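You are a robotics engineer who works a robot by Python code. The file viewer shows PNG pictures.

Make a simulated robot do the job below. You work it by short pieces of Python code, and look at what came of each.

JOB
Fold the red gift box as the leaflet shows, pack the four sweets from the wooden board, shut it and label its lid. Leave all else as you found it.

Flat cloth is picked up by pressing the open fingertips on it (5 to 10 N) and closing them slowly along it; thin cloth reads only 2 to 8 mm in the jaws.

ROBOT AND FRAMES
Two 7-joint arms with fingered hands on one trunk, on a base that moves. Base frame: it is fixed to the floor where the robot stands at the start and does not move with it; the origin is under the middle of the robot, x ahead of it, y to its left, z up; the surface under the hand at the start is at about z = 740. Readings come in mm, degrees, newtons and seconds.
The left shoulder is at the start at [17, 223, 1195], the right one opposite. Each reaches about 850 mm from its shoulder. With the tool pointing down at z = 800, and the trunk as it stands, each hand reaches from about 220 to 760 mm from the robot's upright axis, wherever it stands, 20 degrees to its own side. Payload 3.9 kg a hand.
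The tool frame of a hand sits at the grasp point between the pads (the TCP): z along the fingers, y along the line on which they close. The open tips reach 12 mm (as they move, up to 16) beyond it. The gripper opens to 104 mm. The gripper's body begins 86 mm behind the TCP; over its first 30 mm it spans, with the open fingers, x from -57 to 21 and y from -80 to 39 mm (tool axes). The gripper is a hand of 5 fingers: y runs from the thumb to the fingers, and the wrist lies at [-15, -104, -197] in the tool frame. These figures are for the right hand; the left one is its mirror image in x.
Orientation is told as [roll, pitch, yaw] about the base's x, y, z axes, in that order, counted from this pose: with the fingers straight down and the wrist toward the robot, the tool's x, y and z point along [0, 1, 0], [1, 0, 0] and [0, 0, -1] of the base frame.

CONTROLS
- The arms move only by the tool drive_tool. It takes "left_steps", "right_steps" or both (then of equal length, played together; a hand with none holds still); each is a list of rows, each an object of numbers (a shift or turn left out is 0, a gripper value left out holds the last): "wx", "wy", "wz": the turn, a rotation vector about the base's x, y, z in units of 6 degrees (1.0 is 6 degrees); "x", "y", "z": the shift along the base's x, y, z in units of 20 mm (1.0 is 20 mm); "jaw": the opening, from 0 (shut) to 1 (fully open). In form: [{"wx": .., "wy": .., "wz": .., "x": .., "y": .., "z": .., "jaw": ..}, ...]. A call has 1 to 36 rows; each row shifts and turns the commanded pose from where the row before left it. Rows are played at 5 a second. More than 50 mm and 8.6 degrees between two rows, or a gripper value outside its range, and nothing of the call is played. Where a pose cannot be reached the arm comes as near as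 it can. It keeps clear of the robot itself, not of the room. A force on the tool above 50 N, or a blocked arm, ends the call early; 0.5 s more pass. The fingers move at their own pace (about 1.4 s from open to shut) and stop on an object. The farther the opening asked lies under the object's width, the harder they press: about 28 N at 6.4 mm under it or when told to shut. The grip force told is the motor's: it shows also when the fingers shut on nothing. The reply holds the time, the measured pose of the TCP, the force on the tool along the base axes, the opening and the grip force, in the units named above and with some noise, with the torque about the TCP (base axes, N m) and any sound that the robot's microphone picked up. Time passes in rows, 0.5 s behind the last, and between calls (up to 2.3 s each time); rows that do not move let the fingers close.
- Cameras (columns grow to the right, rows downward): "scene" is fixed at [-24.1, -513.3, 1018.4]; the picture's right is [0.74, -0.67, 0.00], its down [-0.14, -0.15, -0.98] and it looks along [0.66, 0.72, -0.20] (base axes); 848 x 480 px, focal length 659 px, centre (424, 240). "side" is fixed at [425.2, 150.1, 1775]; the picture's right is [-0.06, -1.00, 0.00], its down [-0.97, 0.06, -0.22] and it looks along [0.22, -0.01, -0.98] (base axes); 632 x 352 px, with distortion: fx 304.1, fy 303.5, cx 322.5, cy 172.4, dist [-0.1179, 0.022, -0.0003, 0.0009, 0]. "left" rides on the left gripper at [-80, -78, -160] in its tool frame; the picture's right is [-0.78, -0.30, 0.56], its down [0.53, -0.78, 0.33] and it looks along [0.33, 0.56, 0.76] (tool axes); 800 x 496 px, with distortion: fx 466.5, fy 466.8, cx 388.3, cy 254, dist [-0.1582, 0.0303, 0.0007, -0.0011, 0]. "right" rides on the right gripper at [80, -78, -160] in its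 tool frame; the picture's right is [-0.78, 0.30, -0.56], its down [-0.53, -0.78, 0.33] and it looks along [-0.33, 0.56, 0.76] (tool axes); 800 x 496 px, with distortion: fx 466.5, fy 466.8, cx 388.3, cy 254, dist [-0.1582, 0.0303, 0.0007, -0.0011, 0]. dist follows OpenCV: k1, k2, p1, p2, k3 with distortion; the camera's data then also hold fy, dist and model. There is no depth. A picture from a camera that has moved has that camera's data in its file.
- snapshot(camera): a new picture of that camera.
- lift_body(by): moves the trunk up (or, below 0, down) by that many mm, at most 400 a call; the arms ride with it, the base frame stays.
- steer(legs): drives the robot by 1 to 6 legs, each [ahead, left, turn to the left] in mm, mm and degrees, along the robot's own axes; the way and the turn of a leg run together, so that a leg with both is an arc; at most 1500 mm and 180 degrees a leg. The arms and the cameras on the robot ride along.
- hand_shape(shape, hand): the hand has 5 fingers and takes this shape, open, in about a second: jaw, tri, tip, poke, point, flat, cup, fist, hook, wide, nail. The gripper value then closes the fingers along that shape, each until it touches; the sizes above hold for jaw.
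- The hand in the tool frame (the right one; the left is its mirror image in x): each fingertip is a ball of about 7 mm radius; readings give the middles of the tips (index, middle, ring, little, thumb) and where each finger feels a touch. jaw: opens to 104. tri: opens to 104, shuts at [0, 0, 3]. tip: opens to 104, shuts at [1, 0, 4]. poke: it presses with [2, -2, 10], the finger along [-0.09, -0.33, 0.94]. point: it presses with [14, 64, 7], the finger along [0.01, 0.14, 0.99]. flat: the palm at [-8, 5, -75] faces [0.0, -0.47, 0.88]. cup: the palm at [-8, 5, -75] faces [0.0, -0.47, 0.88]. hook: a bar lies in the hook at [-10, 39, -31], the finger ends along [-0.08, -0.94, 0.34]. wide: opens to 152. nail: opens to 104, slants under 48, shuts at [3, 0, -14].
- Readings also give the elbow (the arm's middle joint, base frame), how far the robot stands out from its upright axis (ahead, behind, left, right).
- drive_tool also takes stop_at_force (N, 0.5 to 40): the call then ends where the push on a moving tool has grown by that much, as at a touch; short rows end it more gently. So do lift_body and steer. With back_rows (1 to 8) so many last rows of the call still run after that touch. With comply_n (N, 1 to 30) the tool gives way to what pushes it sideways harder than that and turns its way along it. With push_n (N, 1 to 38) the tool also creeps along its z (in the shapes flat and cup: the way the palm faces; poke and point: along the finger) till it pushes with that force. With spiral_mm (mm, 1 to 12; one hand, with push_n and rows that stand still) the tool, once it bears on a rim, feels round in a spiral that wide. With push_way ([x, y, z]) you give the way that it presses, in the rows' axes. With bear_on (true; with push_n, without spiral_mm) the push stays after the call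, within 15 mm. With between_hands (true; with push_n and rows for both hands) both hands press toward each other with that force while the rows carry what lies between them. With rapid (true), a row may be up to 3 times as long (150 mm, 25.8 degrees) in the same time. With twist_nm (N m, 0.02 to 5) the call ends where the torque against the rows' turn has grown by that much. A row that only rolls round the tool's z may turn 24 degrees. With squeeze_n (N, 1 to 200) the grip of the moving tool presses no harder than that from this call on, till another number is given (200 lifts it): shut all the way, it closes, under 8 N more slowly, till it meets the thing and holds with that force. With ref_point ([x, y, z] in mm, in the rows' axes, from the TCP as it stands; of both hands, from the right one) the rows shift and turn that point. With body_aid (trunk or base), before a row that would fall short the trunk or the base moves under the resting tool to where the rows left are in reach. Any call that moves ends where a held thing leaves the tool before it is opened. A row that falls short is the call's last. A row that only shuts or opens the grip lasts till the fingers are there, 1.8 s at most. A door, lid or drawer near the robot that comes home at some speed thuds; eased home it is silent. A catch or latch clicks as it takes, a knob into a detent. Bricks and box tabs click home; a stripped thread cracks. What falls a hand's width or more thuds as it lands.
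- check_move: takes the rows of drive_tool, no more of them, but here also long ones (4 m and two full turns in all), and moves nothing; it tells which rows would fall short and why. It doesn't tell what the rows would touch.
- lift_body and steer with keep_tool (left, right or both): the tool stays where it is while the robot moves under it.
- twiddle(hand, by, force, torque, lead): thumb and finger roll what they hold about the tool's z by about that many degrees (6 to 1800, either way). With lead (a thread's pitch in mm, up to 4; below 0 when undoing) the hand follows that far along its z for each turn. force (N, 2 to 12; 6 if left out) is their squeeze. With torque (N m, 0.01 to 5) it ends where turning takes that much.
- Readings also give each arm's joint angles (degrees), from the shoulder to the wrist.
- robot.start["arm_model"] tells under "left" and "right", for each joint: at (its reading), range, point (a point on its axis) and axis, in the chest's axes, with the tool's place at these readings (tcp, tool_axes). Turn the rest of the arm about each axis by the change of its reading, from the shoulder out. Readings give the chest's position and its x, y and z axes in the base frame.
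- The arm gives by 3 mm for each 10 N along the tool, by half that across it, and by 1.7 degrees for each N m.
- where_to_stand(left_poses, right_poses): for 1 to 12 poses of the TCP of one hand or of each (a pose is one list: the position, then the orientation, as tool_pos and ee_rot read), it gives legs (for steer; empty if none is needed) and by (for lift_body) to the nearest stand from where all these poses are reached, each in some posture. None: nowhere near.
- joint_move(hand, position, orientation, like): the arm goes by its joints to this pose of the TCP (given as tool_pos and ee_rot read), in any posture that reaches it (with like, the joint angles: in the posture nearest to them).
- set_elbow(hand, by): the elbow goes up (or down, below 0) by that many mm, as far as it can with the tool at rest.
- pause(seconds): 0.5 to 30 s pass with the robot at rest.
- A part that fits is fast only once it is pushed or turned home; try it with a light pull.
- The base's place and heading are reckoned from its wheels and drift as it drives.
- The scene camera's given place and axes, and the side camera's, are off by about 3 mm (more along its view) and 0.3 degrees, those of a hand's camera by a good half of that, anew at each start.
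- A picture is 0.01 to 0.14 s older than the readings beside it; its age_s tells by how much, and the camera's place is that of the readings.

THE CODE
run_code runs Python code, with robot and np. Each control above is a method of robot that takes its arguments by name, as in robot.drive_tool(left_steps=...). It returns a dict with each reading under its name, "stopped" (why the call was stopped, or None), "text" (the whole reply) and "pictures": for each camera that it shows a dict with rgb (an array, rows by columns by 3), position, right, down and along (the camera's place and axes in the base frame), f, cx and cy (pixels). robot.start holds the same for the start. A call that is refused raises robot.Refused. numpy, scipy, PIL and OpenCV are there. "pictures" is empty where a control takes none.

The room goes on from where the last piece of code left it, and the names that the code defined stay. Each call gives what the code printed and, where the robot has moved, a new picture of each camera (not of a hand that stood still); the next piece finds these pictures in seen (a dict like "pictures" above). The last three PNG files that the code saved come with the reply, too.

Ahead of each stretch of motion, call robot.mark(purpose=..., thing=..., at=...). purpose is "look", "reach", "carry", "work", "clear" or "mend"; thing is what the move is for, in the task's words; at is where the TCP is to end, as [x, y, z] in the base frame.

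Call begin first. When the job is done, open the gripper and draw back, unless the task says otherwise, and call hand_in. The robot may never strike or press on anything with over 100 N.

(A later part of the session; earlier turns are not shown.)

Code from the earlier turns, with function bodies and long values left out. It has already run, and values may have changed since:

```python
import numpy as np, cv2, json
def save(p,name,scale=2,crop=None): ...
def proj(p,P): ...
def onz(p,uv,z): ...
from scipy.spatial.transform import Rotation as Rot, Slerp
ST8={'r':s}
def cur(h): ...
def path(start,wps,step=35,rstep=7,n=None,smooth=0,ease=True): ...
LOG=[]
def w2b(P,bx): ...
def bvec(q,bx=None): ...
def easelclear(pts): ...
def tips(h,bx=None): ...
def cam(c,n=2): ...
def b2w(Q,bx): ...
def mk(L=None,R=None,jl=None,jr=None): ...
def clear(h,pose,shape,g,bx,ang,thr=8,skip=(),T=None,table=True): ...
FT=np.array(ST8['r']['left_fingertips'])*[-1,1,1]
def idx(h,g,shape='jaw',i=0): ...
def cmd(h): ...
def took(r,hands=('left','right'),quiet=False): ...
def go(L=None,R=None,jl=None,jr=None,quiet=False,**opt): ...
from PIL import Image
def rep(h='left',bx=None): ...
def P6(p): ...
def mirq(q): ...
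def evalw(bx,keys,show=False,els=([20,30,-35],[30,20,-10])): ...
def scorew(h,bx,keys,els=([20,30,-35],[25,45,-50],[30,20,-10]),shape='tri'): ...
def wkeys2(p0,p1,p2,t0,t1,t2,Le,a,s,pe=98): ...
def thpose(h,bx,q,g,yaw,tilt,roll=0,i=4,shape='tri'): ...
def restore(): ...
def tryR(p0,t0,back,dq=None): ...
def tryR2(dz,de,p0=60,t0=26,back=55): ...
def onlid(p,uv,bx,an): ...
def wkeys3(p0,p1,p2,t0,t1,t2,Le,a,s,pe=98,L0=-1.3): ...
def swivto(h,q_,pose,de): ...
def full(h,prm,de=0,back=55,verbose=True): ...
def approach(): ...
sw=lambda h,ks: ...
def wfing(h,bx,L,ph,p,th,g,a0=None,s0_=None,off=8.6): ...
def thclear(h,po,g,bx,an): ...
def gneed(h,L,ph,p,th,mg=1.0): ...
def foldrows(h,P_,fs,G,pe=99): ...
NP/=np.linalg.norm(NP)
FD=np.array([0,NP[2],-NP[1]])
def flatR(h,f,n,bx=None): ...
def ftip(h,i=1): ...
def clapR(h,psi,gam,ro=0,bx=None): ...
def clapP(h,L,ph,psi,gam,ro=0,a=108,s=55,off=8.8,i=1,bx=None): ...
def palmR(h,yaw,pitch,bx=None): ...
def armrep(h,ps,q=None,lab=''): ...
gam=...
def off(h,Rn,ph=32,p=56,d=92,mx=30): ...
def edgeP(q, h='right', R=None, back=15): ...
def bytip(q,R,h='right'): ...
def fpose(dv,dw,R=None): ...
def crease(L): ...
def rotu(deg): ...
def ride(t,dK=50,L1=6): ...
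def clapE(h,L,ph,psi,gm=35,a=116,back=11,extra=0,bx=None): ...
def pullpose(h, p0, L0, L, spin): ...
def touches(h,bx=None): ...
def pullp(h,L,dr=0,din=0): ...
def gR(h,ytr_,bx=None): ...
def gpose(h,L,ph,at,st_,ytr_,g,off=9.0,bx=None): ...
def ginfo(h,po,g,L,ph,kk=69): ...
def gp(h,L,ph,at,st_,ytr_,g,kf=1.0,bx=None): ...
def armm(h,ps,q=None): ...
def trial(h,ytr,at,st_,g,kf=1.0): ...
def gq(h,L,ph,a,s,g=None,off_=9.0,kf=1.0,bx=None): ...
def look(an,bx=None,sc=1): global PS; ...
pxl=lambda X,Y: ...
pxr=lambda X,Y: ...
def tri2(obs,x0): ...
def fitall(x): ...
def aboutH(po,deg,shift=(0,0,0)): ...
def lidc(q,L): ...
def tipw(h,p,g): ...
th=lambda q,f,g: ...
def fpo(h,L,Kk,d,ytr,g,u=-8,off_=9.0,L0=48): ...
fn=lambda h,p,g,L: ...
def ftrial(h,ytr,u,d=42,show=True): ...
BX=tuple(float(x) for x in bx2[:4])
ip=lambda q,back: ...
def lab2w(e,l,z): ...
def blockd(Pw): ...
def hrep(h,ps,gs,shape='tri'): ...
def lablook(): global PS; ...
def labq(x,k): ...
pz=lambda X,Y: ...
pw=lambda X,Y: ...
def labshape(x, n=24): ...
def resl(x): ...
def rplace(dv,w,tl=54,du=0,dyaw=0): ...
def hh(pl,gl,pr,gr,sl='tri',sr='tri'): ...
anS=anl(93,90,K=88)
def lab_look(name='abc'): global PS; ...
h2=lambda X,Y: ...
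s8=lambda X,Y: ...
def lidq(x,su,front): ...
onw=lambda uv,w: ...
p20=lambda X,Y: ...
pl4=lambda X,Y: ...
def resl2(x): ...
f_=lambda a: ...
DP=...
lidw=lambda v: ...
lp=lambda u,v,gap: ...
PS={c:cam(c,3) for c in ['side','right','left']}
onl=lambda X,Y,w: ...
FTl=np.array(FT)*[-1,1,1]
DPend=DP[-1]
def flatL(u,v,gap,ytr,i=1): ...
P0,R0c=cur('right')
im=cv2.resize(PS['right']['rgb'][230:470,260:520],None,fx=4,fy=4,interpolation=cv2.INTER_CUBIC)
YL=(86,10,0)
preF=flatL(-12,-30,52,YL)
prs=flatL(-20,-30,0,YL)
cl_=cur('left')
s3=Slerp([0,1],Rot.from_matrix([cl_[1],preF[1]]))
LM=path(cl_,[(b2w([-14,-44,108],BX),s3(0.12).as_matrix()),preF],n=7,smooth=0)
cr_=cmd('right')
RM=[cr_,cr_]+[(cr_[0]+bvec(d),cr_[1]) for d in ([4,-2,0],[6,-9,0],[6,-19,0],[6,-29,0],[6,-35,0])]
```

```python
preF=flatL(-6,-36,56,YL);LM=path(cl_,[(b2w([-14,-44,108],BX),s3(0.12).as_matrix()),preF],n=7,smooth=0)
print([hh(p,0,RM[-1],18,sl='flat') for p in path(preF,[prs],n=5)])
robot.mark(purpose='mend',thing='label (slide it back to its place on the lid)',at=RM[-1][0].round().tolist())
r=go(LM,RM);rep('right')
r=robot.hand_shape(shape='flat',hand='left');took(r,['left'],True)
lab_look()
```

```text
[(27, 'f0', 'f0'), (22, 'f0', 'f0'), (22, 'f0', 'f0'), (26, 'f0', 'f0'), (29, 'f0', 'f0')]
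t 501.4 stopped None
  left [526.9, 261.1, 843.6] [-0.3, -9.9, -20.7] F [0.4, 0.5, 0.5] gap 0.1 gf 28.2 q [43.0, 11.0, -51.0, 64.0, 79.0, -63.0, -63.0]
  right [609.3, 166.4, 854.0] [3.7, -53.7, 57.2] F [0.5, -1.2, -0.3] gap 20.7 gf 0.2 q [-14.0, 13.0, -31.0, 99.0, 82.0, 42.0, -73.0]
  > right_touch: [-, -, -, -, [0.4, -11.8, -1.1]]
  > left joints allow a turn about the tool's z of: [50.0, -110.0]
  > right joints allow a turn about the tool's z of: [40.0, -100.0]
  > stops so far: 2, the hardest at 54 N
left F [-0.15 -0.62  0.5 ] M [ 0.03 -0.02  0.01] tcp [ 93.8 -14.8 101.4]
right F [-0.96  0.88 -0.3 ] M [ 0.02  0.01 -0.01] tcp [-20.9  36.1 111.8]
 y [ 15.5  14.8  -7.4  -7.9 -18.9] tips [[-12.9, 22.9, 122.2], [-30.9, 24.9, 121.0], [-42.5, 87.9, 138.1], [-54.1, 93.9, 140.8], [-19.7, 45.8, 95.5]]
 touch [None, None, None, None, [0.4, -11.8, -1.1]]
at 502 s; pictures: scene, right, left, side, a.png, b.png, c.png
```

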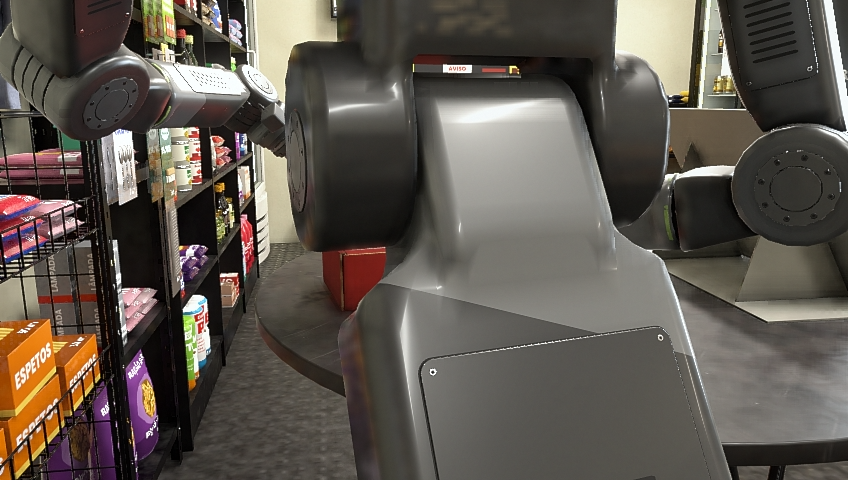

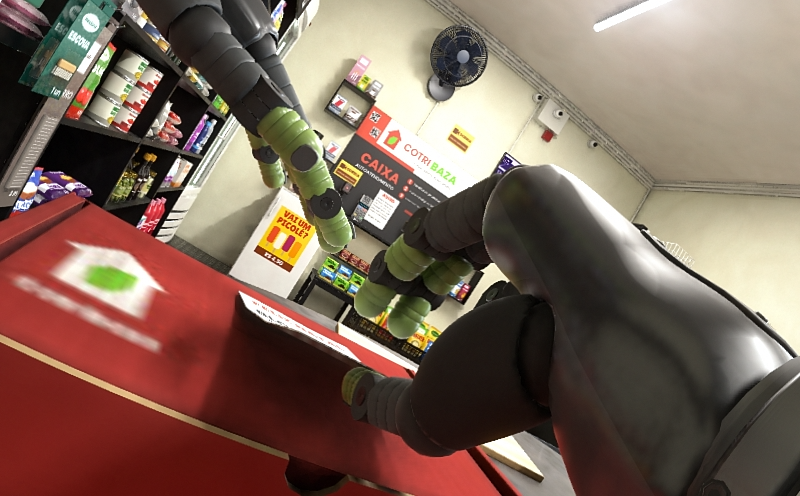

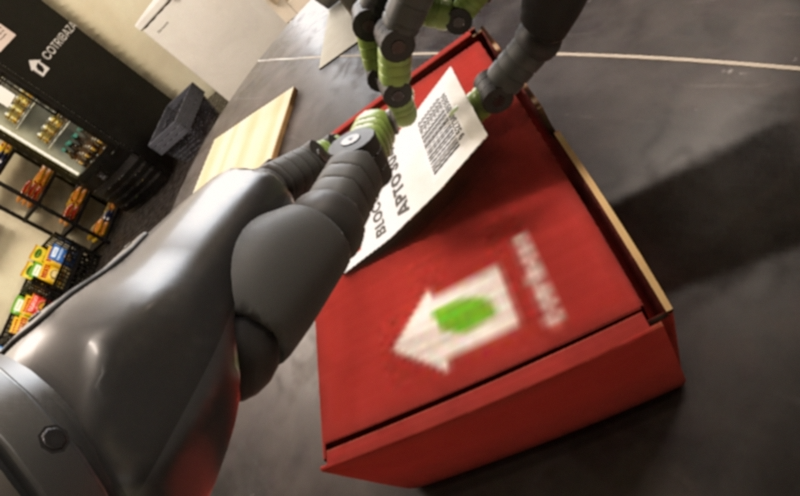

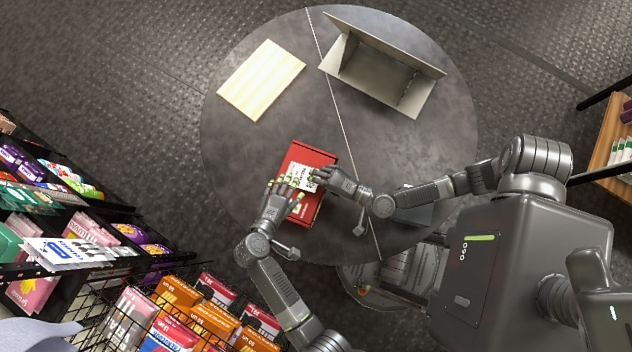

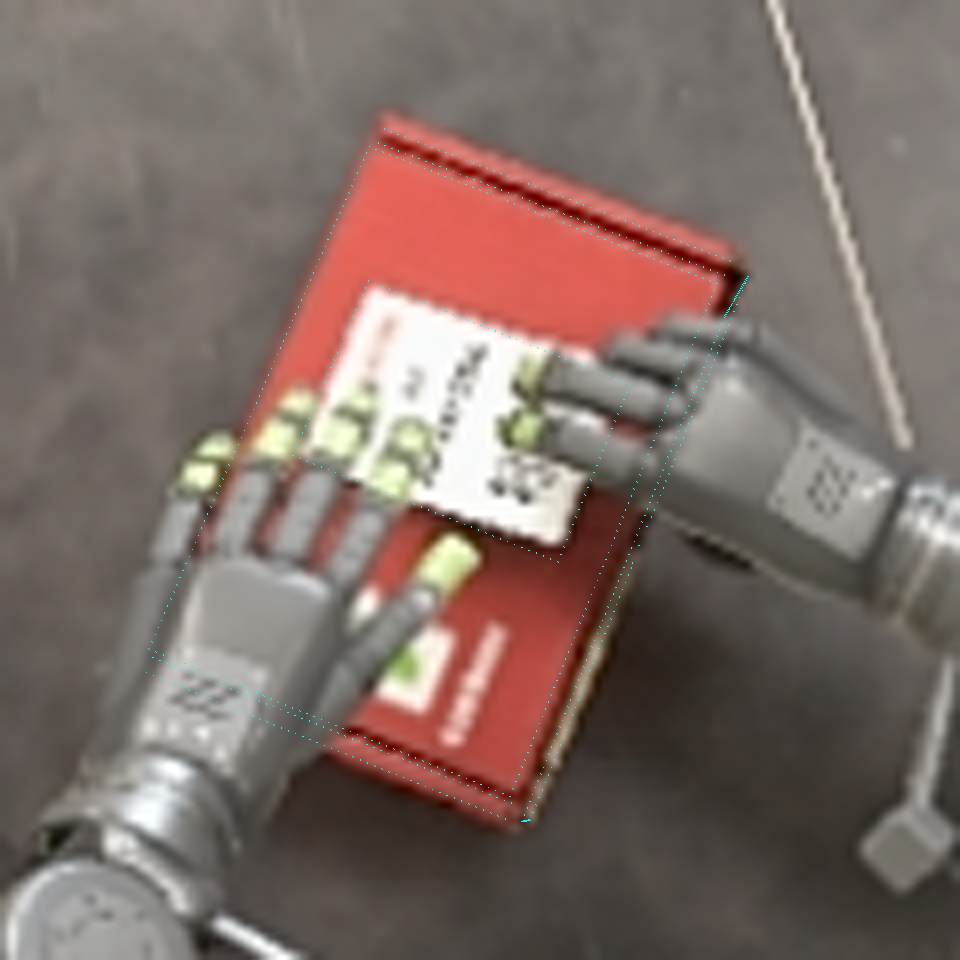

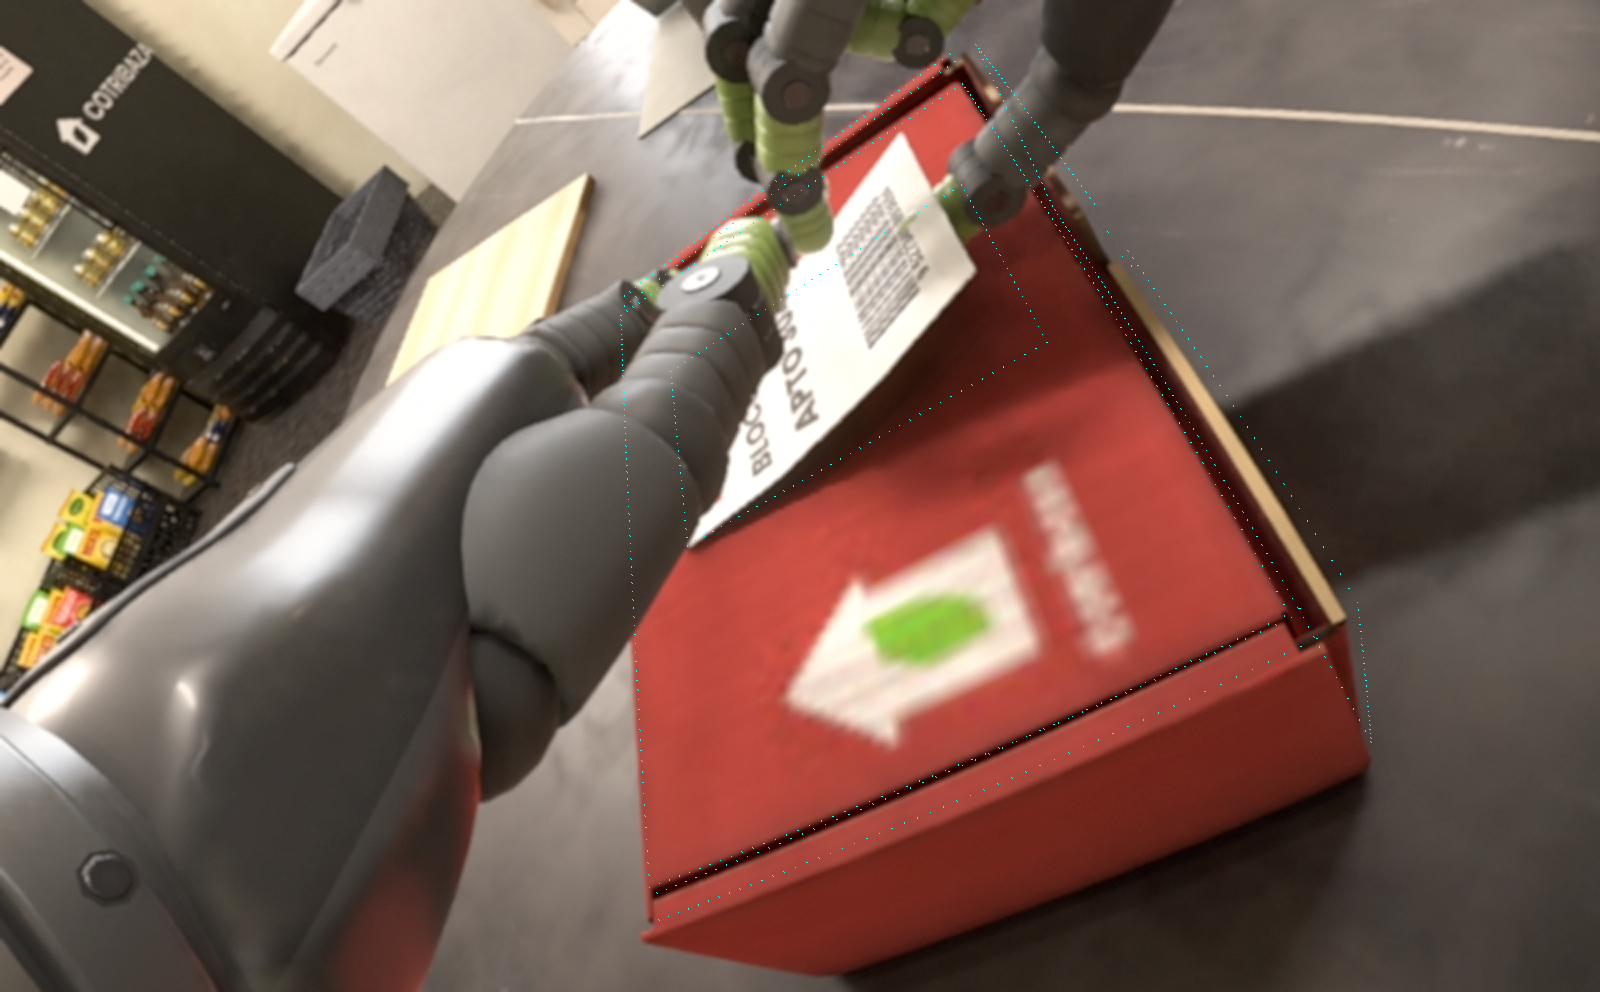

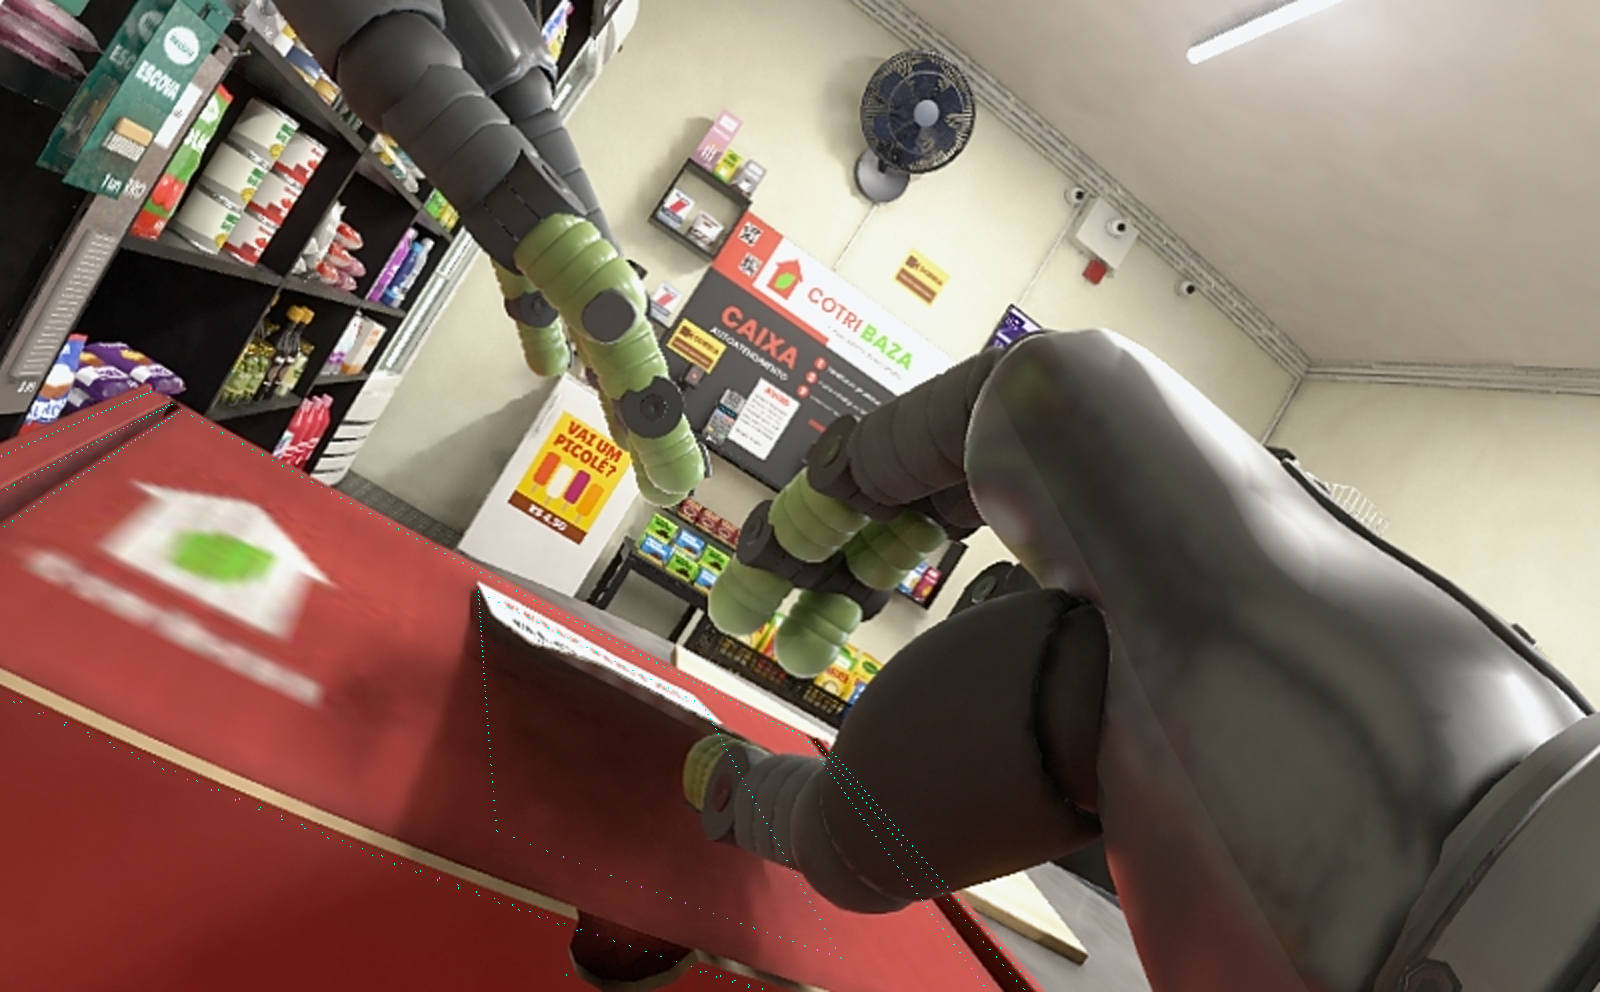

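```python
print(ST8['r']['left_fingertips'])
cr_=cmd('right');cl_=cmd('left');prs=flatL(-20,-28,3,YL)
LM=path(cl_,[prs],n=5);RM=[(cr_[0]+[0,0,-d],cr_[1]) for d in (2,5,8,8,8)]
print(clear('right',RM[-1],'tri',20,BX,anS,thr=14),[hh(a,0,b,20,sl='flat') for a,b in zip(LM,RM)])
t_=robot.check_move(**mk(LM,RM))['text'];assert t_.startswith('every row'),t_
robot.mark(purpose='work',thing='label (press it on the lid)',at=flatL(-20,-28,-4,YL)[0].round().tolist())
r=go(LM,RM,quiet=True)
r=robot.drive_tool(left_steps=[{}]*6,push_n=12,push_way=[0,0,-1],bear_on=True);took(r,['left']);rep('left');print(tips('right'))
PS={c:cam(c,3) for c in ['side','right','left']}
save(PS['left'],'a.png',scale=3,crop=(300,20,650,330));save(PS['right'],'b.png',scale=3,crop=(150,200,550,450))
```

```text
[[-13.0, 93.0, -21.1], [9.8, 100.2, -12.2], [32.9, 92.2, -18.4], [54.7, 65.8, -26.5], [-43.0, 54.5, -47.1]]
[(7, 'th', 'L'), (13, 'th', 'F')] [(23, 'f0', 'f0'), (18, 'f0', 'f0'), (16, 'f0', 'f0'), (19, 'f0', 'f0'), (22, 'f0', 'f0')]
t 505.8 stopped None
  left [539.3, 250.8, 781.2] [0.5, -11.4, -20.9] F [-2.3, -0.4, 8.4] gap 0.1 gf 0.0 q [40.0, 6.0, -50.0, 51.0, 81.0, -57.0, -76.0]
  > left_mean force: [-1.14, 0.28, 4.58]
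  > left_still pressing with: 12
  > left_touch: [-, [10.9, 108.1, -18.1], [33.5, 98.0, -19.5], -, -]
  > right_mean force: [0.32, 0.62, -0.45]
  > left joints allow a turn about the tool's z of: [30.0, -90.0]
  > stops so far: 2, the hardest at 54 N
left F [1.91 1.34 8.4 ] M [-0.31  0.87 -0.08] tcp [ 78.2 -10.7  39. ]
right F [ 0.48 -0.33 -0.1 ] M [-0.03 -0.    0.01] tcp [-20.   36.2 103.1]
 y [ 98.2 109.5  97.6  75.9  55.8] tips [[-13.2, -5.0, 85.8], [-23.3, -29.1, 84.0], [-9.7, -50.4, 83.6], [15.5, -70.6, 90.9], [29.8, 27.7, 95.3]]
 touch [None, [10.9, 108.1, -18.1], [33.5, 98.0, -19.5], None, None]
[[-11.9  23.1 113.6]
 [-30.   25.  112.3]
 [-41.7  88.  129.4]
 [-53.2  94.  132. ]
 [-18.6  44.4  87. ]]
at 506 s; pictures: scene, right, left, side, a.png, b.png
```

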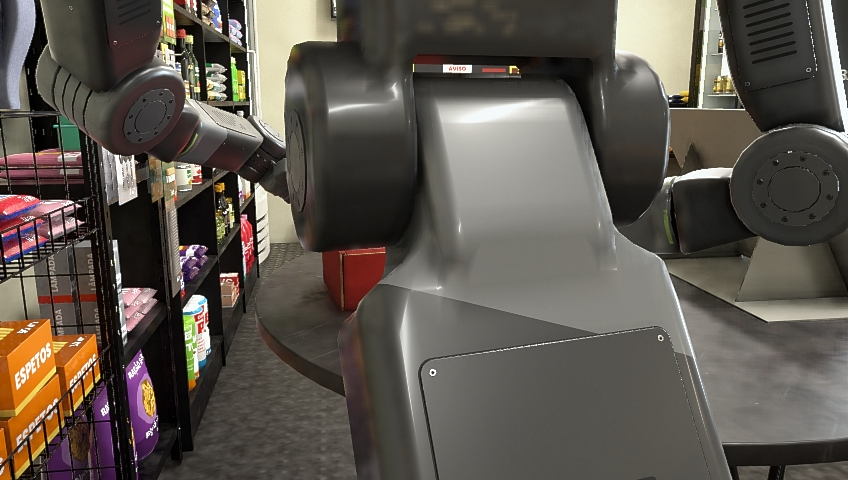

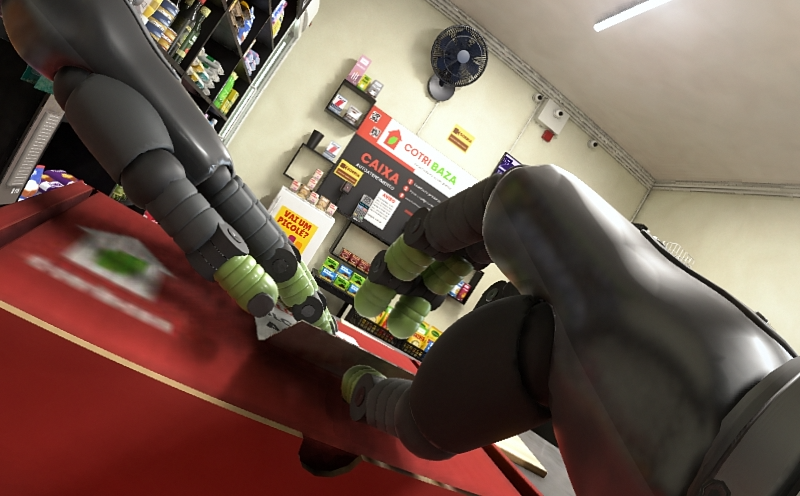

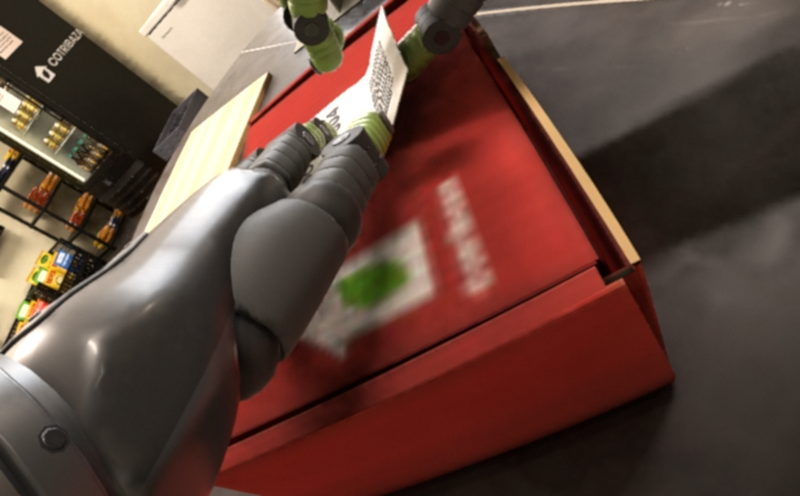

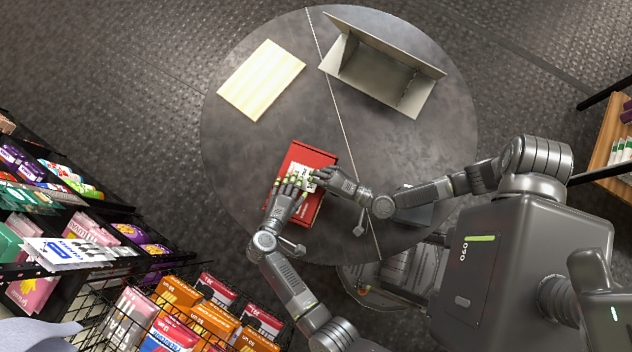

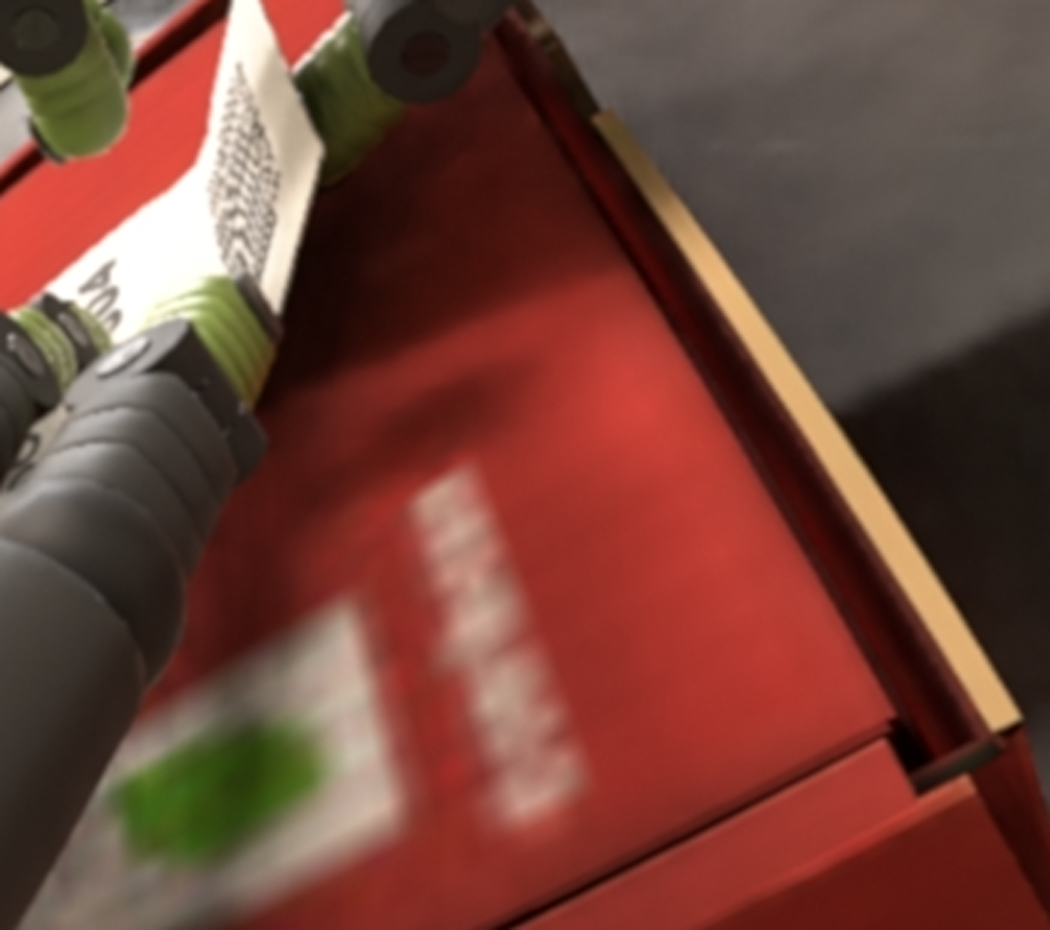

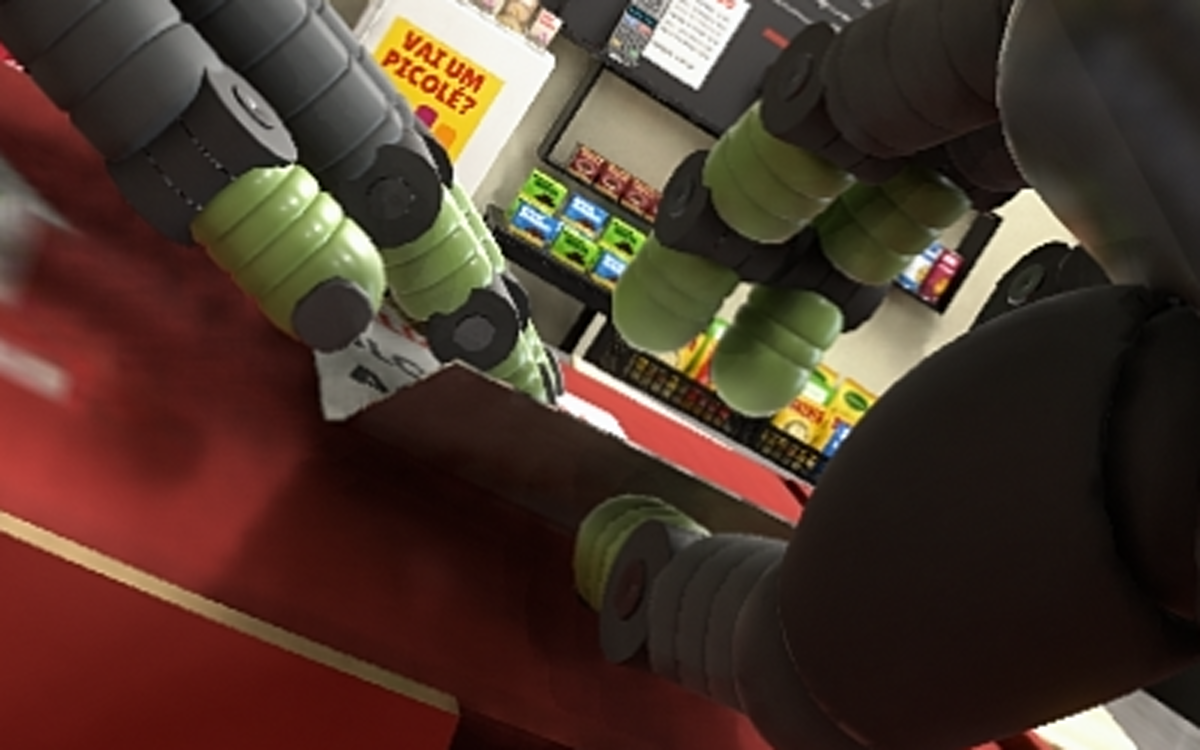

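```python
cr_=cmd('right');RM=[(cr_[0]+bvec([0,d,0]),cr_[1]) for d in (4,8,11)]
robot.mark(purpose='clear',thing='label (draw the thumb from under it)',at=RM[-1][0].round().tolist())
r=go(None,RM,stop_at_force=6);rep('right');print(tips('left'),r.get('left_touch'))
PS0=PS;PS={c:cam(c,3) for c in ['side','right','left']}
Image.fromarray(np.hstack([cv2.resize(p['left']['rgb'][0:200,280:520],None,fx=3,fy=3,interpolation=cv2.INTER_CUBIC) for p in (PS0,PS)])).save('a.png')
Image.fromarray(np.hstack([cv2.resize(p['side']['rgb'][150:210,275:335],None,fx=12,fy=12,interpolation=cv2.INTER_CUBIC) for p in (PS0,PS)])).save('c.png')
save(PS['right'],'b.png',scale=3,crop=(150,200,550,450))
```

```text
t 507.8 stopped None
  right [603.6, 158.1, 845.9] [3.7, -53.8, 57.3] F [-0.3, 0.2, -0.8] gap 18.9 gf 0.1 q [-14.0, 14.0, -32.0, 98.0, 80.0, 43.0, -70.0]
  > left_still pressing with: 12
  > left_touch: [[-11.7, 95.5, -20.1], [11.3, 107.3, -18.0], [32.7, 96.3, -20.1], -, -]
  > right joints allow a turn about the tool's z of: [40.0, -100.0]
  > stops so far: 2, the hardest at 54 N
left F [ 1.44  1.89 12.2 ] M [-0.28  1.19 -0.09] tcp [ 77.2 -12.2  37. ]
right F [ 0.36 -0.05 -0.8 ] M [-0.    0.01  0.  ] tcp [-19.3  46.1 103.7]
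 y [ 15.5  14.8  -7.4  -7.9 -17.6] tips [[-11.2, 32.9, 114.2], [-29.3, 34.8, 112.9], [-40.9, 97.8, 130.0], [-52.5, 103.8, 132.6], [-17.9, 53.7, 87.6]]
 touch None
[[-12.8  -6.5  82.7]
 [-22.3 -28.   80.5]
 [ -9.9 -51.6  83.6]
 [ 15.4 -71.7  90.5]
 [ 29.9  26.5  94.1]] [[-11.7, 95.5, -20.1], [11.3, 107.3, -18.0], [32.7, 96.3, -20.1], None, None]
at 508 s; pictures: scene, right, side, a.png, c.png, b.png
```

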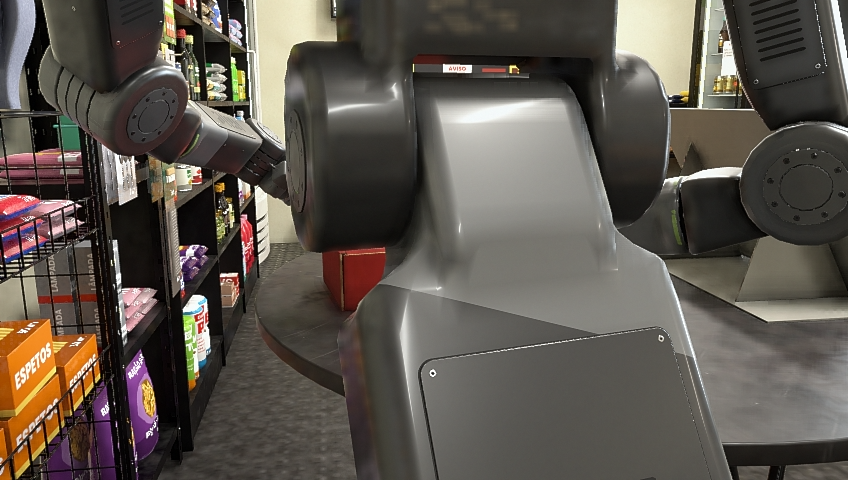

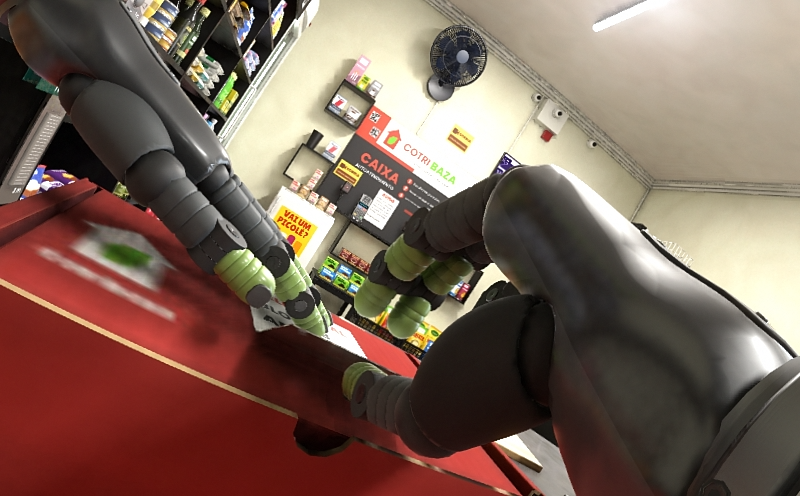

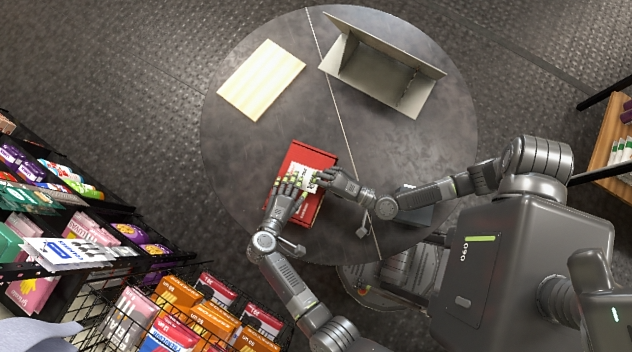

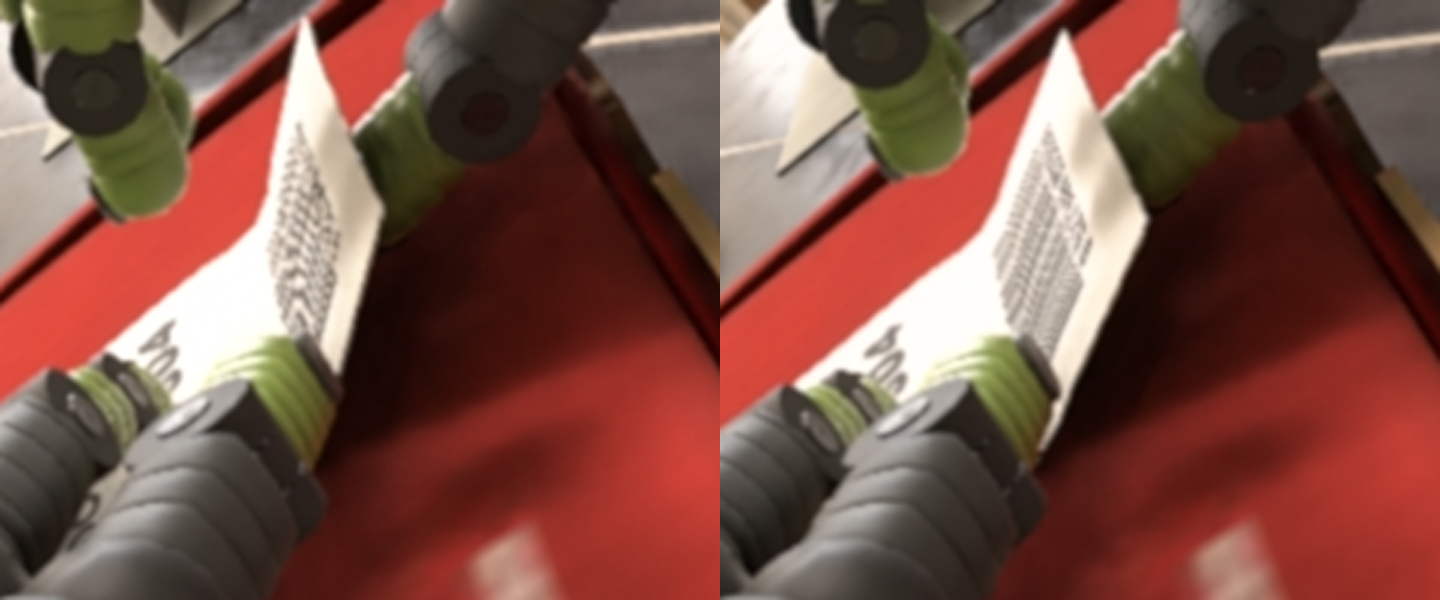

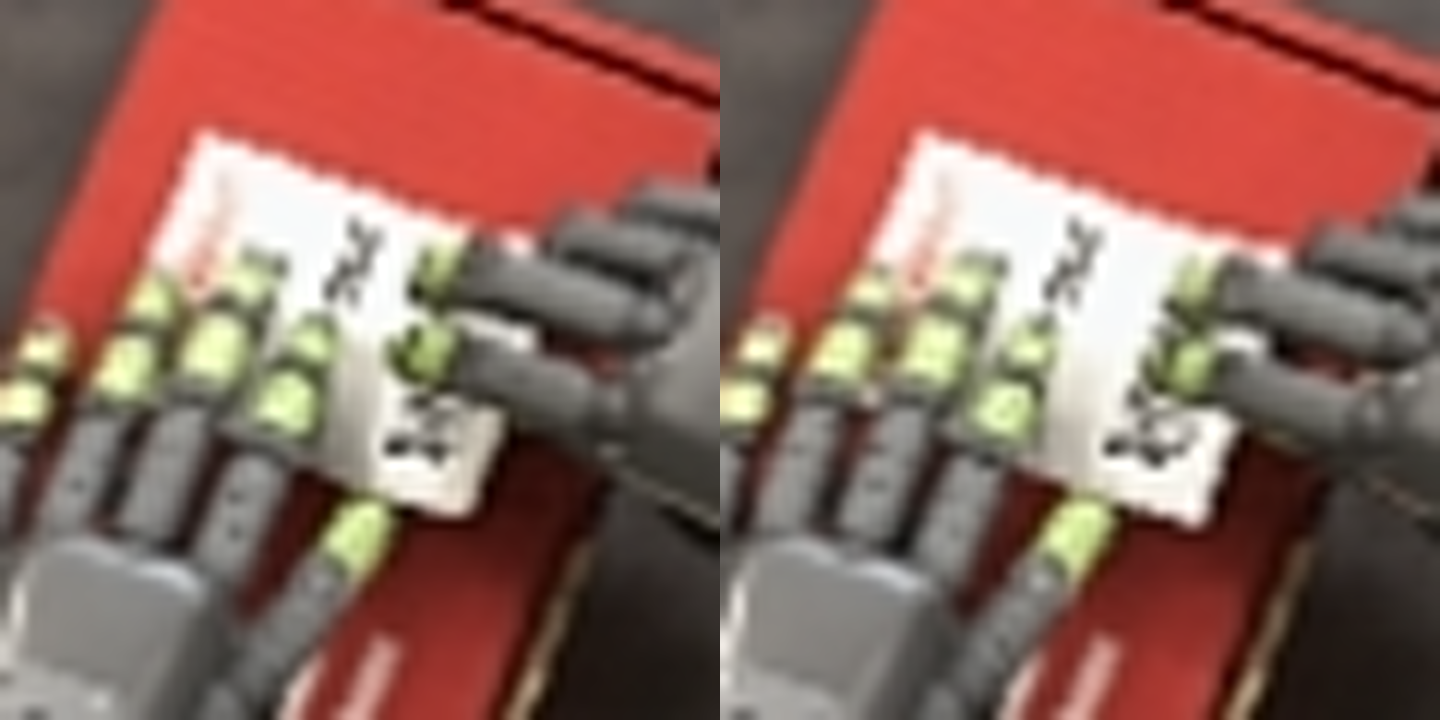

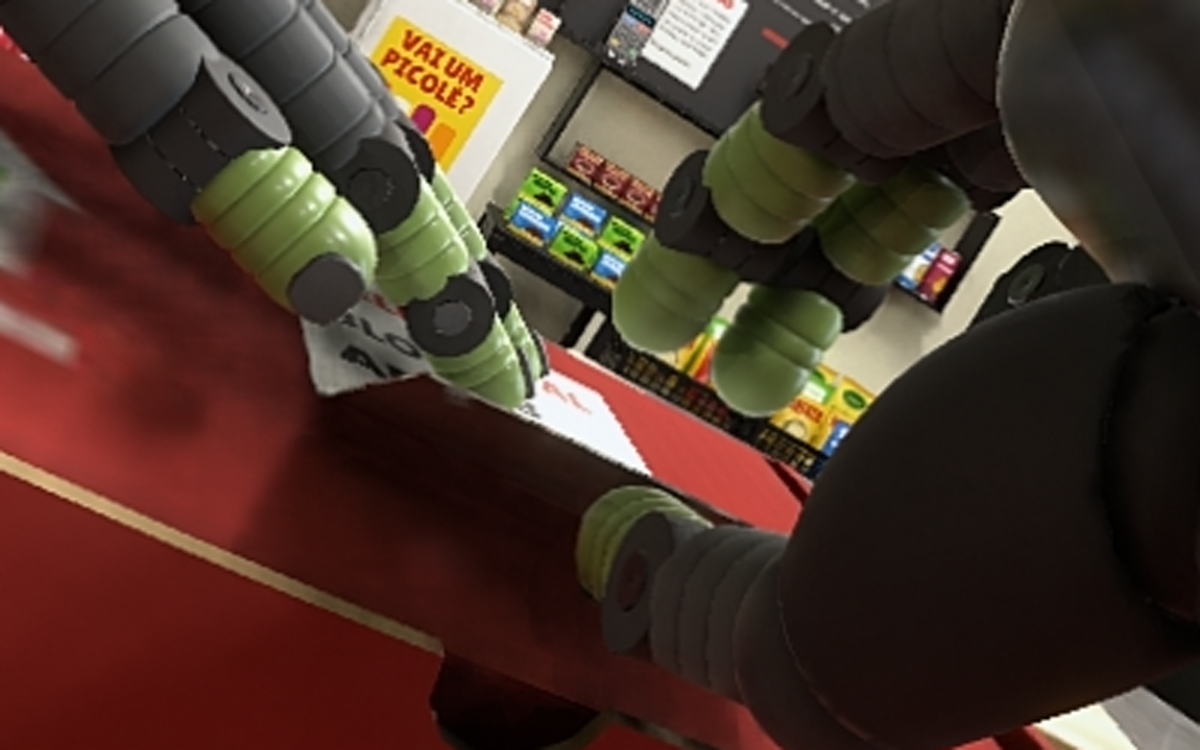

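```python
cr_=cmd('right');gH=54
def holdR(u,v,gap,ytr,g=gH):
    R=gR('right',ytr);T=np.array([idx('right',g,'tri',i) for i in (0,1)])@R.T;return (b2w([u,v,lidw(v)+7.3+gap-T[:,2].min()],BX)-T.mean(0)*[1,1,0],R)
WPS=[(-22,-28),(-22,26),(-51,26),(-51,-33),(3,-33),(3,26)]
for ytr,u,v in (((36,17,0),-92,45),((50,17,0),-92,45),((65,17,0),-92,30),((50,25,0),-94,50)):
    p=holdR(u,v,0,ytr);s4=Slerp([0,1],Rot.from_matrix([cr_[1],p[1]]));hv=holdR(u,v,6,ytr)
    RM=path(cr_,[(cr_[0]+bvec([-1,13,2]),cr_[1]),(cr_[0]+bvec([-22,26,10]),s4(0.15).as_matrix()),(hv[0]+bvec([12,14,16]),s4(0.75).as_matrix()),hv],n=12,smooth=0)
    print(ytr,tipw('right',p,gH),[hh(flatL(a,b,-8,YL),0,p,gH,sl='flat') for a,b in WPS[1:4]],[c for c in clear('right',p,'tri',gH,BX,anS,thr=12) if c[1] not in('f0','f1')]);armrep('right',RM)
```

```text
(36, 17, 0) [[-85, 50, 81], [-99, 40, 81], [-130, 99, 62]] [(53, 'f1', 'f0'), (28, 'f1', 'f0'), (58, 'f0', 'f0')] [(10, 'th', 'F'), (10, 'th', 'eFm')]
 right err 0 margin 0 |q6| 16 easel 112 rack 598 block 62 torso 26 q [  29.   68.  -77.  110.  164.   16. -103.] elb [ 832. -284. 1147.]
(50, 17, 0) [[-87, 52, 81], [-97, 38, 81], [-142, 88, 62]] [(55, 'f1', 'f0'), (30, 'f1', 'f0'), (57, 'f0', 'f1')] []
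 right err 0 margin 4 |q6| 1 easel 105 rack 601 block 63 torso 28 q [  44.   68.  -90.  103.  160.   -1. -102.] elb [ 842. -264. 1168.]
(65, 17, 0) [[-88, 38, 82], [-96, 22, 81], [-152, 58, 63]] [(53, 'f1', 'f0'), (26, 'f1', 'f0'), (47, 'f0', 'f1')] []
 right err 0 margin 26 |q6| 2 easel 96 rack 603 block 63 torso 29 q [ 35.  63. -71.  91. 132. -27. -85.] elb [ 831. -255. 1138.]
(50, 25, 0) [[-89, 57, 81], [-99, 43, 81], [-142, 91, 53]] [(59, 'f1', 'f0'), (33, 'f0', 'f0'), (63, 'f0', 'f1')] []
 right err 0 margin 32 |q6| 1 easel 93 rack 600 block 62 torso 27 q [ -3.  57. -32.  99. 117. -19. -77.] elb [ 782. -336. 1081.]
at 508 s; pictures: none, as the robot has not moved
```

```python
YH=(45,26,0);p=holdR(-94,50,0,YH);s4=Slerp([0,1],Rot.from_matrix([cr_[1],p[1]]));hv=holdR(-94,50,5,YH)
RM=path(cr_,[(cr_[0]+bvec([-1,14,2]),cr_[1]),(cr_[0]+bvec([-24,26,12]),s4(0.15).as_matrix()),(hv[0]+bvec([10,10,20]),s4(0.78).as_matrix()),hv],n=13,smooth=0)
gs=np.r_[[18]*4,np.linspace(18,gH,8)[1:],gH,gH]
for q_,g in zip(RM,gs): print(tipw('right',q_,g),clear('right',q_,'tri',g,BX,anS,thr=12))
o=armrep('right',RM);print([round(easelclear(x[3])) for x in o]);hrep('right',RM,gs)
t_=robot.check_move(**mk(None,RM))['text'];print(t_[:200])
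```

```text
[[-14, 45, 117], [-31, 46, 116], [-19, 66, 91]] [(9, 'th', 'F'), (10, 'th', 'L')]
[[-25, 54, 122], [-42, 53, 121], [-32, 75, 97]] []
[[-36, 60, 125], [-53, 58, 125], [-46, 81, 101]] []
[[-44, 62, 122], [-61, 59, 121], [-55, 83, 98]] []
[[-51, 62, 120], [-68, 58, 120], [-66, 87, 94]] [(8, 'th', 'F')]
[[-58, 62, 118], [-75, 57, 118], [-76, 90, 90]] [(4, 'th', 'F')]
[[-65, 62, 116], [-81, 56, 116], [-87, 94, 86]] [(3, 'th', 'F')]
[[-71, 63, 113], [-87, 55, 113], [-98, 98, 82]] [(4, 'th', 'F')]
[[-78, 63, 111], [-92, 55, 111], [-110, 101, 78]] [(7, 'th', 'F'), (9, 'th', 'eFm')]
[[-84, 64, 108], [-98, 54, 108], [-121, 104, 75]] [(10, 'th', 'F'), (10, 'th', 'eFm')]
[[-85, 60, 100], [-98, 49, 100], [-129, 101, 67]] [(11, 'th', 'F'), (11, 'th', 'eFm')]
[[-87, 57, 91], [-99, 46, 90], [-135, 97, 60]] [(9, 'f1', 'L'), (10, 'f0', 'L'), (11, 'f1', 'Im'), (11, 'f1', 'Tm')]
[[-88, 56, 86], [-100, 44, 86], [-138, 94, 57]] [(5, 'f1', 'L'), (6, 'f0', 'L'), (8, 'f1', 'Im'), (8, 'f1', 'Tm'), (9, 'f1', 'Wm'), (11, 'f1', 'eFm')]
 right err 0 margin 31 |q6| 1 easel 96 rack 598 block 62 torso 26 q [ -3.  59. -36. 102. 124.  -9. -81.] elb [ 788. -338. 1090.]
[318, 305, 287, 267, 246, 221, 196, 172, 150, 131, 115, 102, 96]
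    block [24, 34, 45, 52, 59, 71, 85, 92, 96, 102, 107, 115, 120]
    table [85, 91, 96, 93, 89, 84, 80, 77, 73, 70, 62, 55, 51]
    easel [355, 338, 312, 288, 264, 241, 218, 196, 175, 154, 138, 126, 121]
    box [10, 14, 16, 13, 9, 5, 4, 5, 8, 11, 12, 10, 6]
    torso [26, 14, 17, 34, 54, 58, 59, 67, 80, 95, 113, 131, 140]
every row is in reach
right fingertips at the last pose, as now bent (base frame): [[667.0, 104.0, 819.0], [684.0, 110.0, 819.0], [715.0, 72.0, 863.0], [727.0, 72.0, 868.0], [686.0, 79.0, 805.0]]
at 508 s; pictures: scene, side
```

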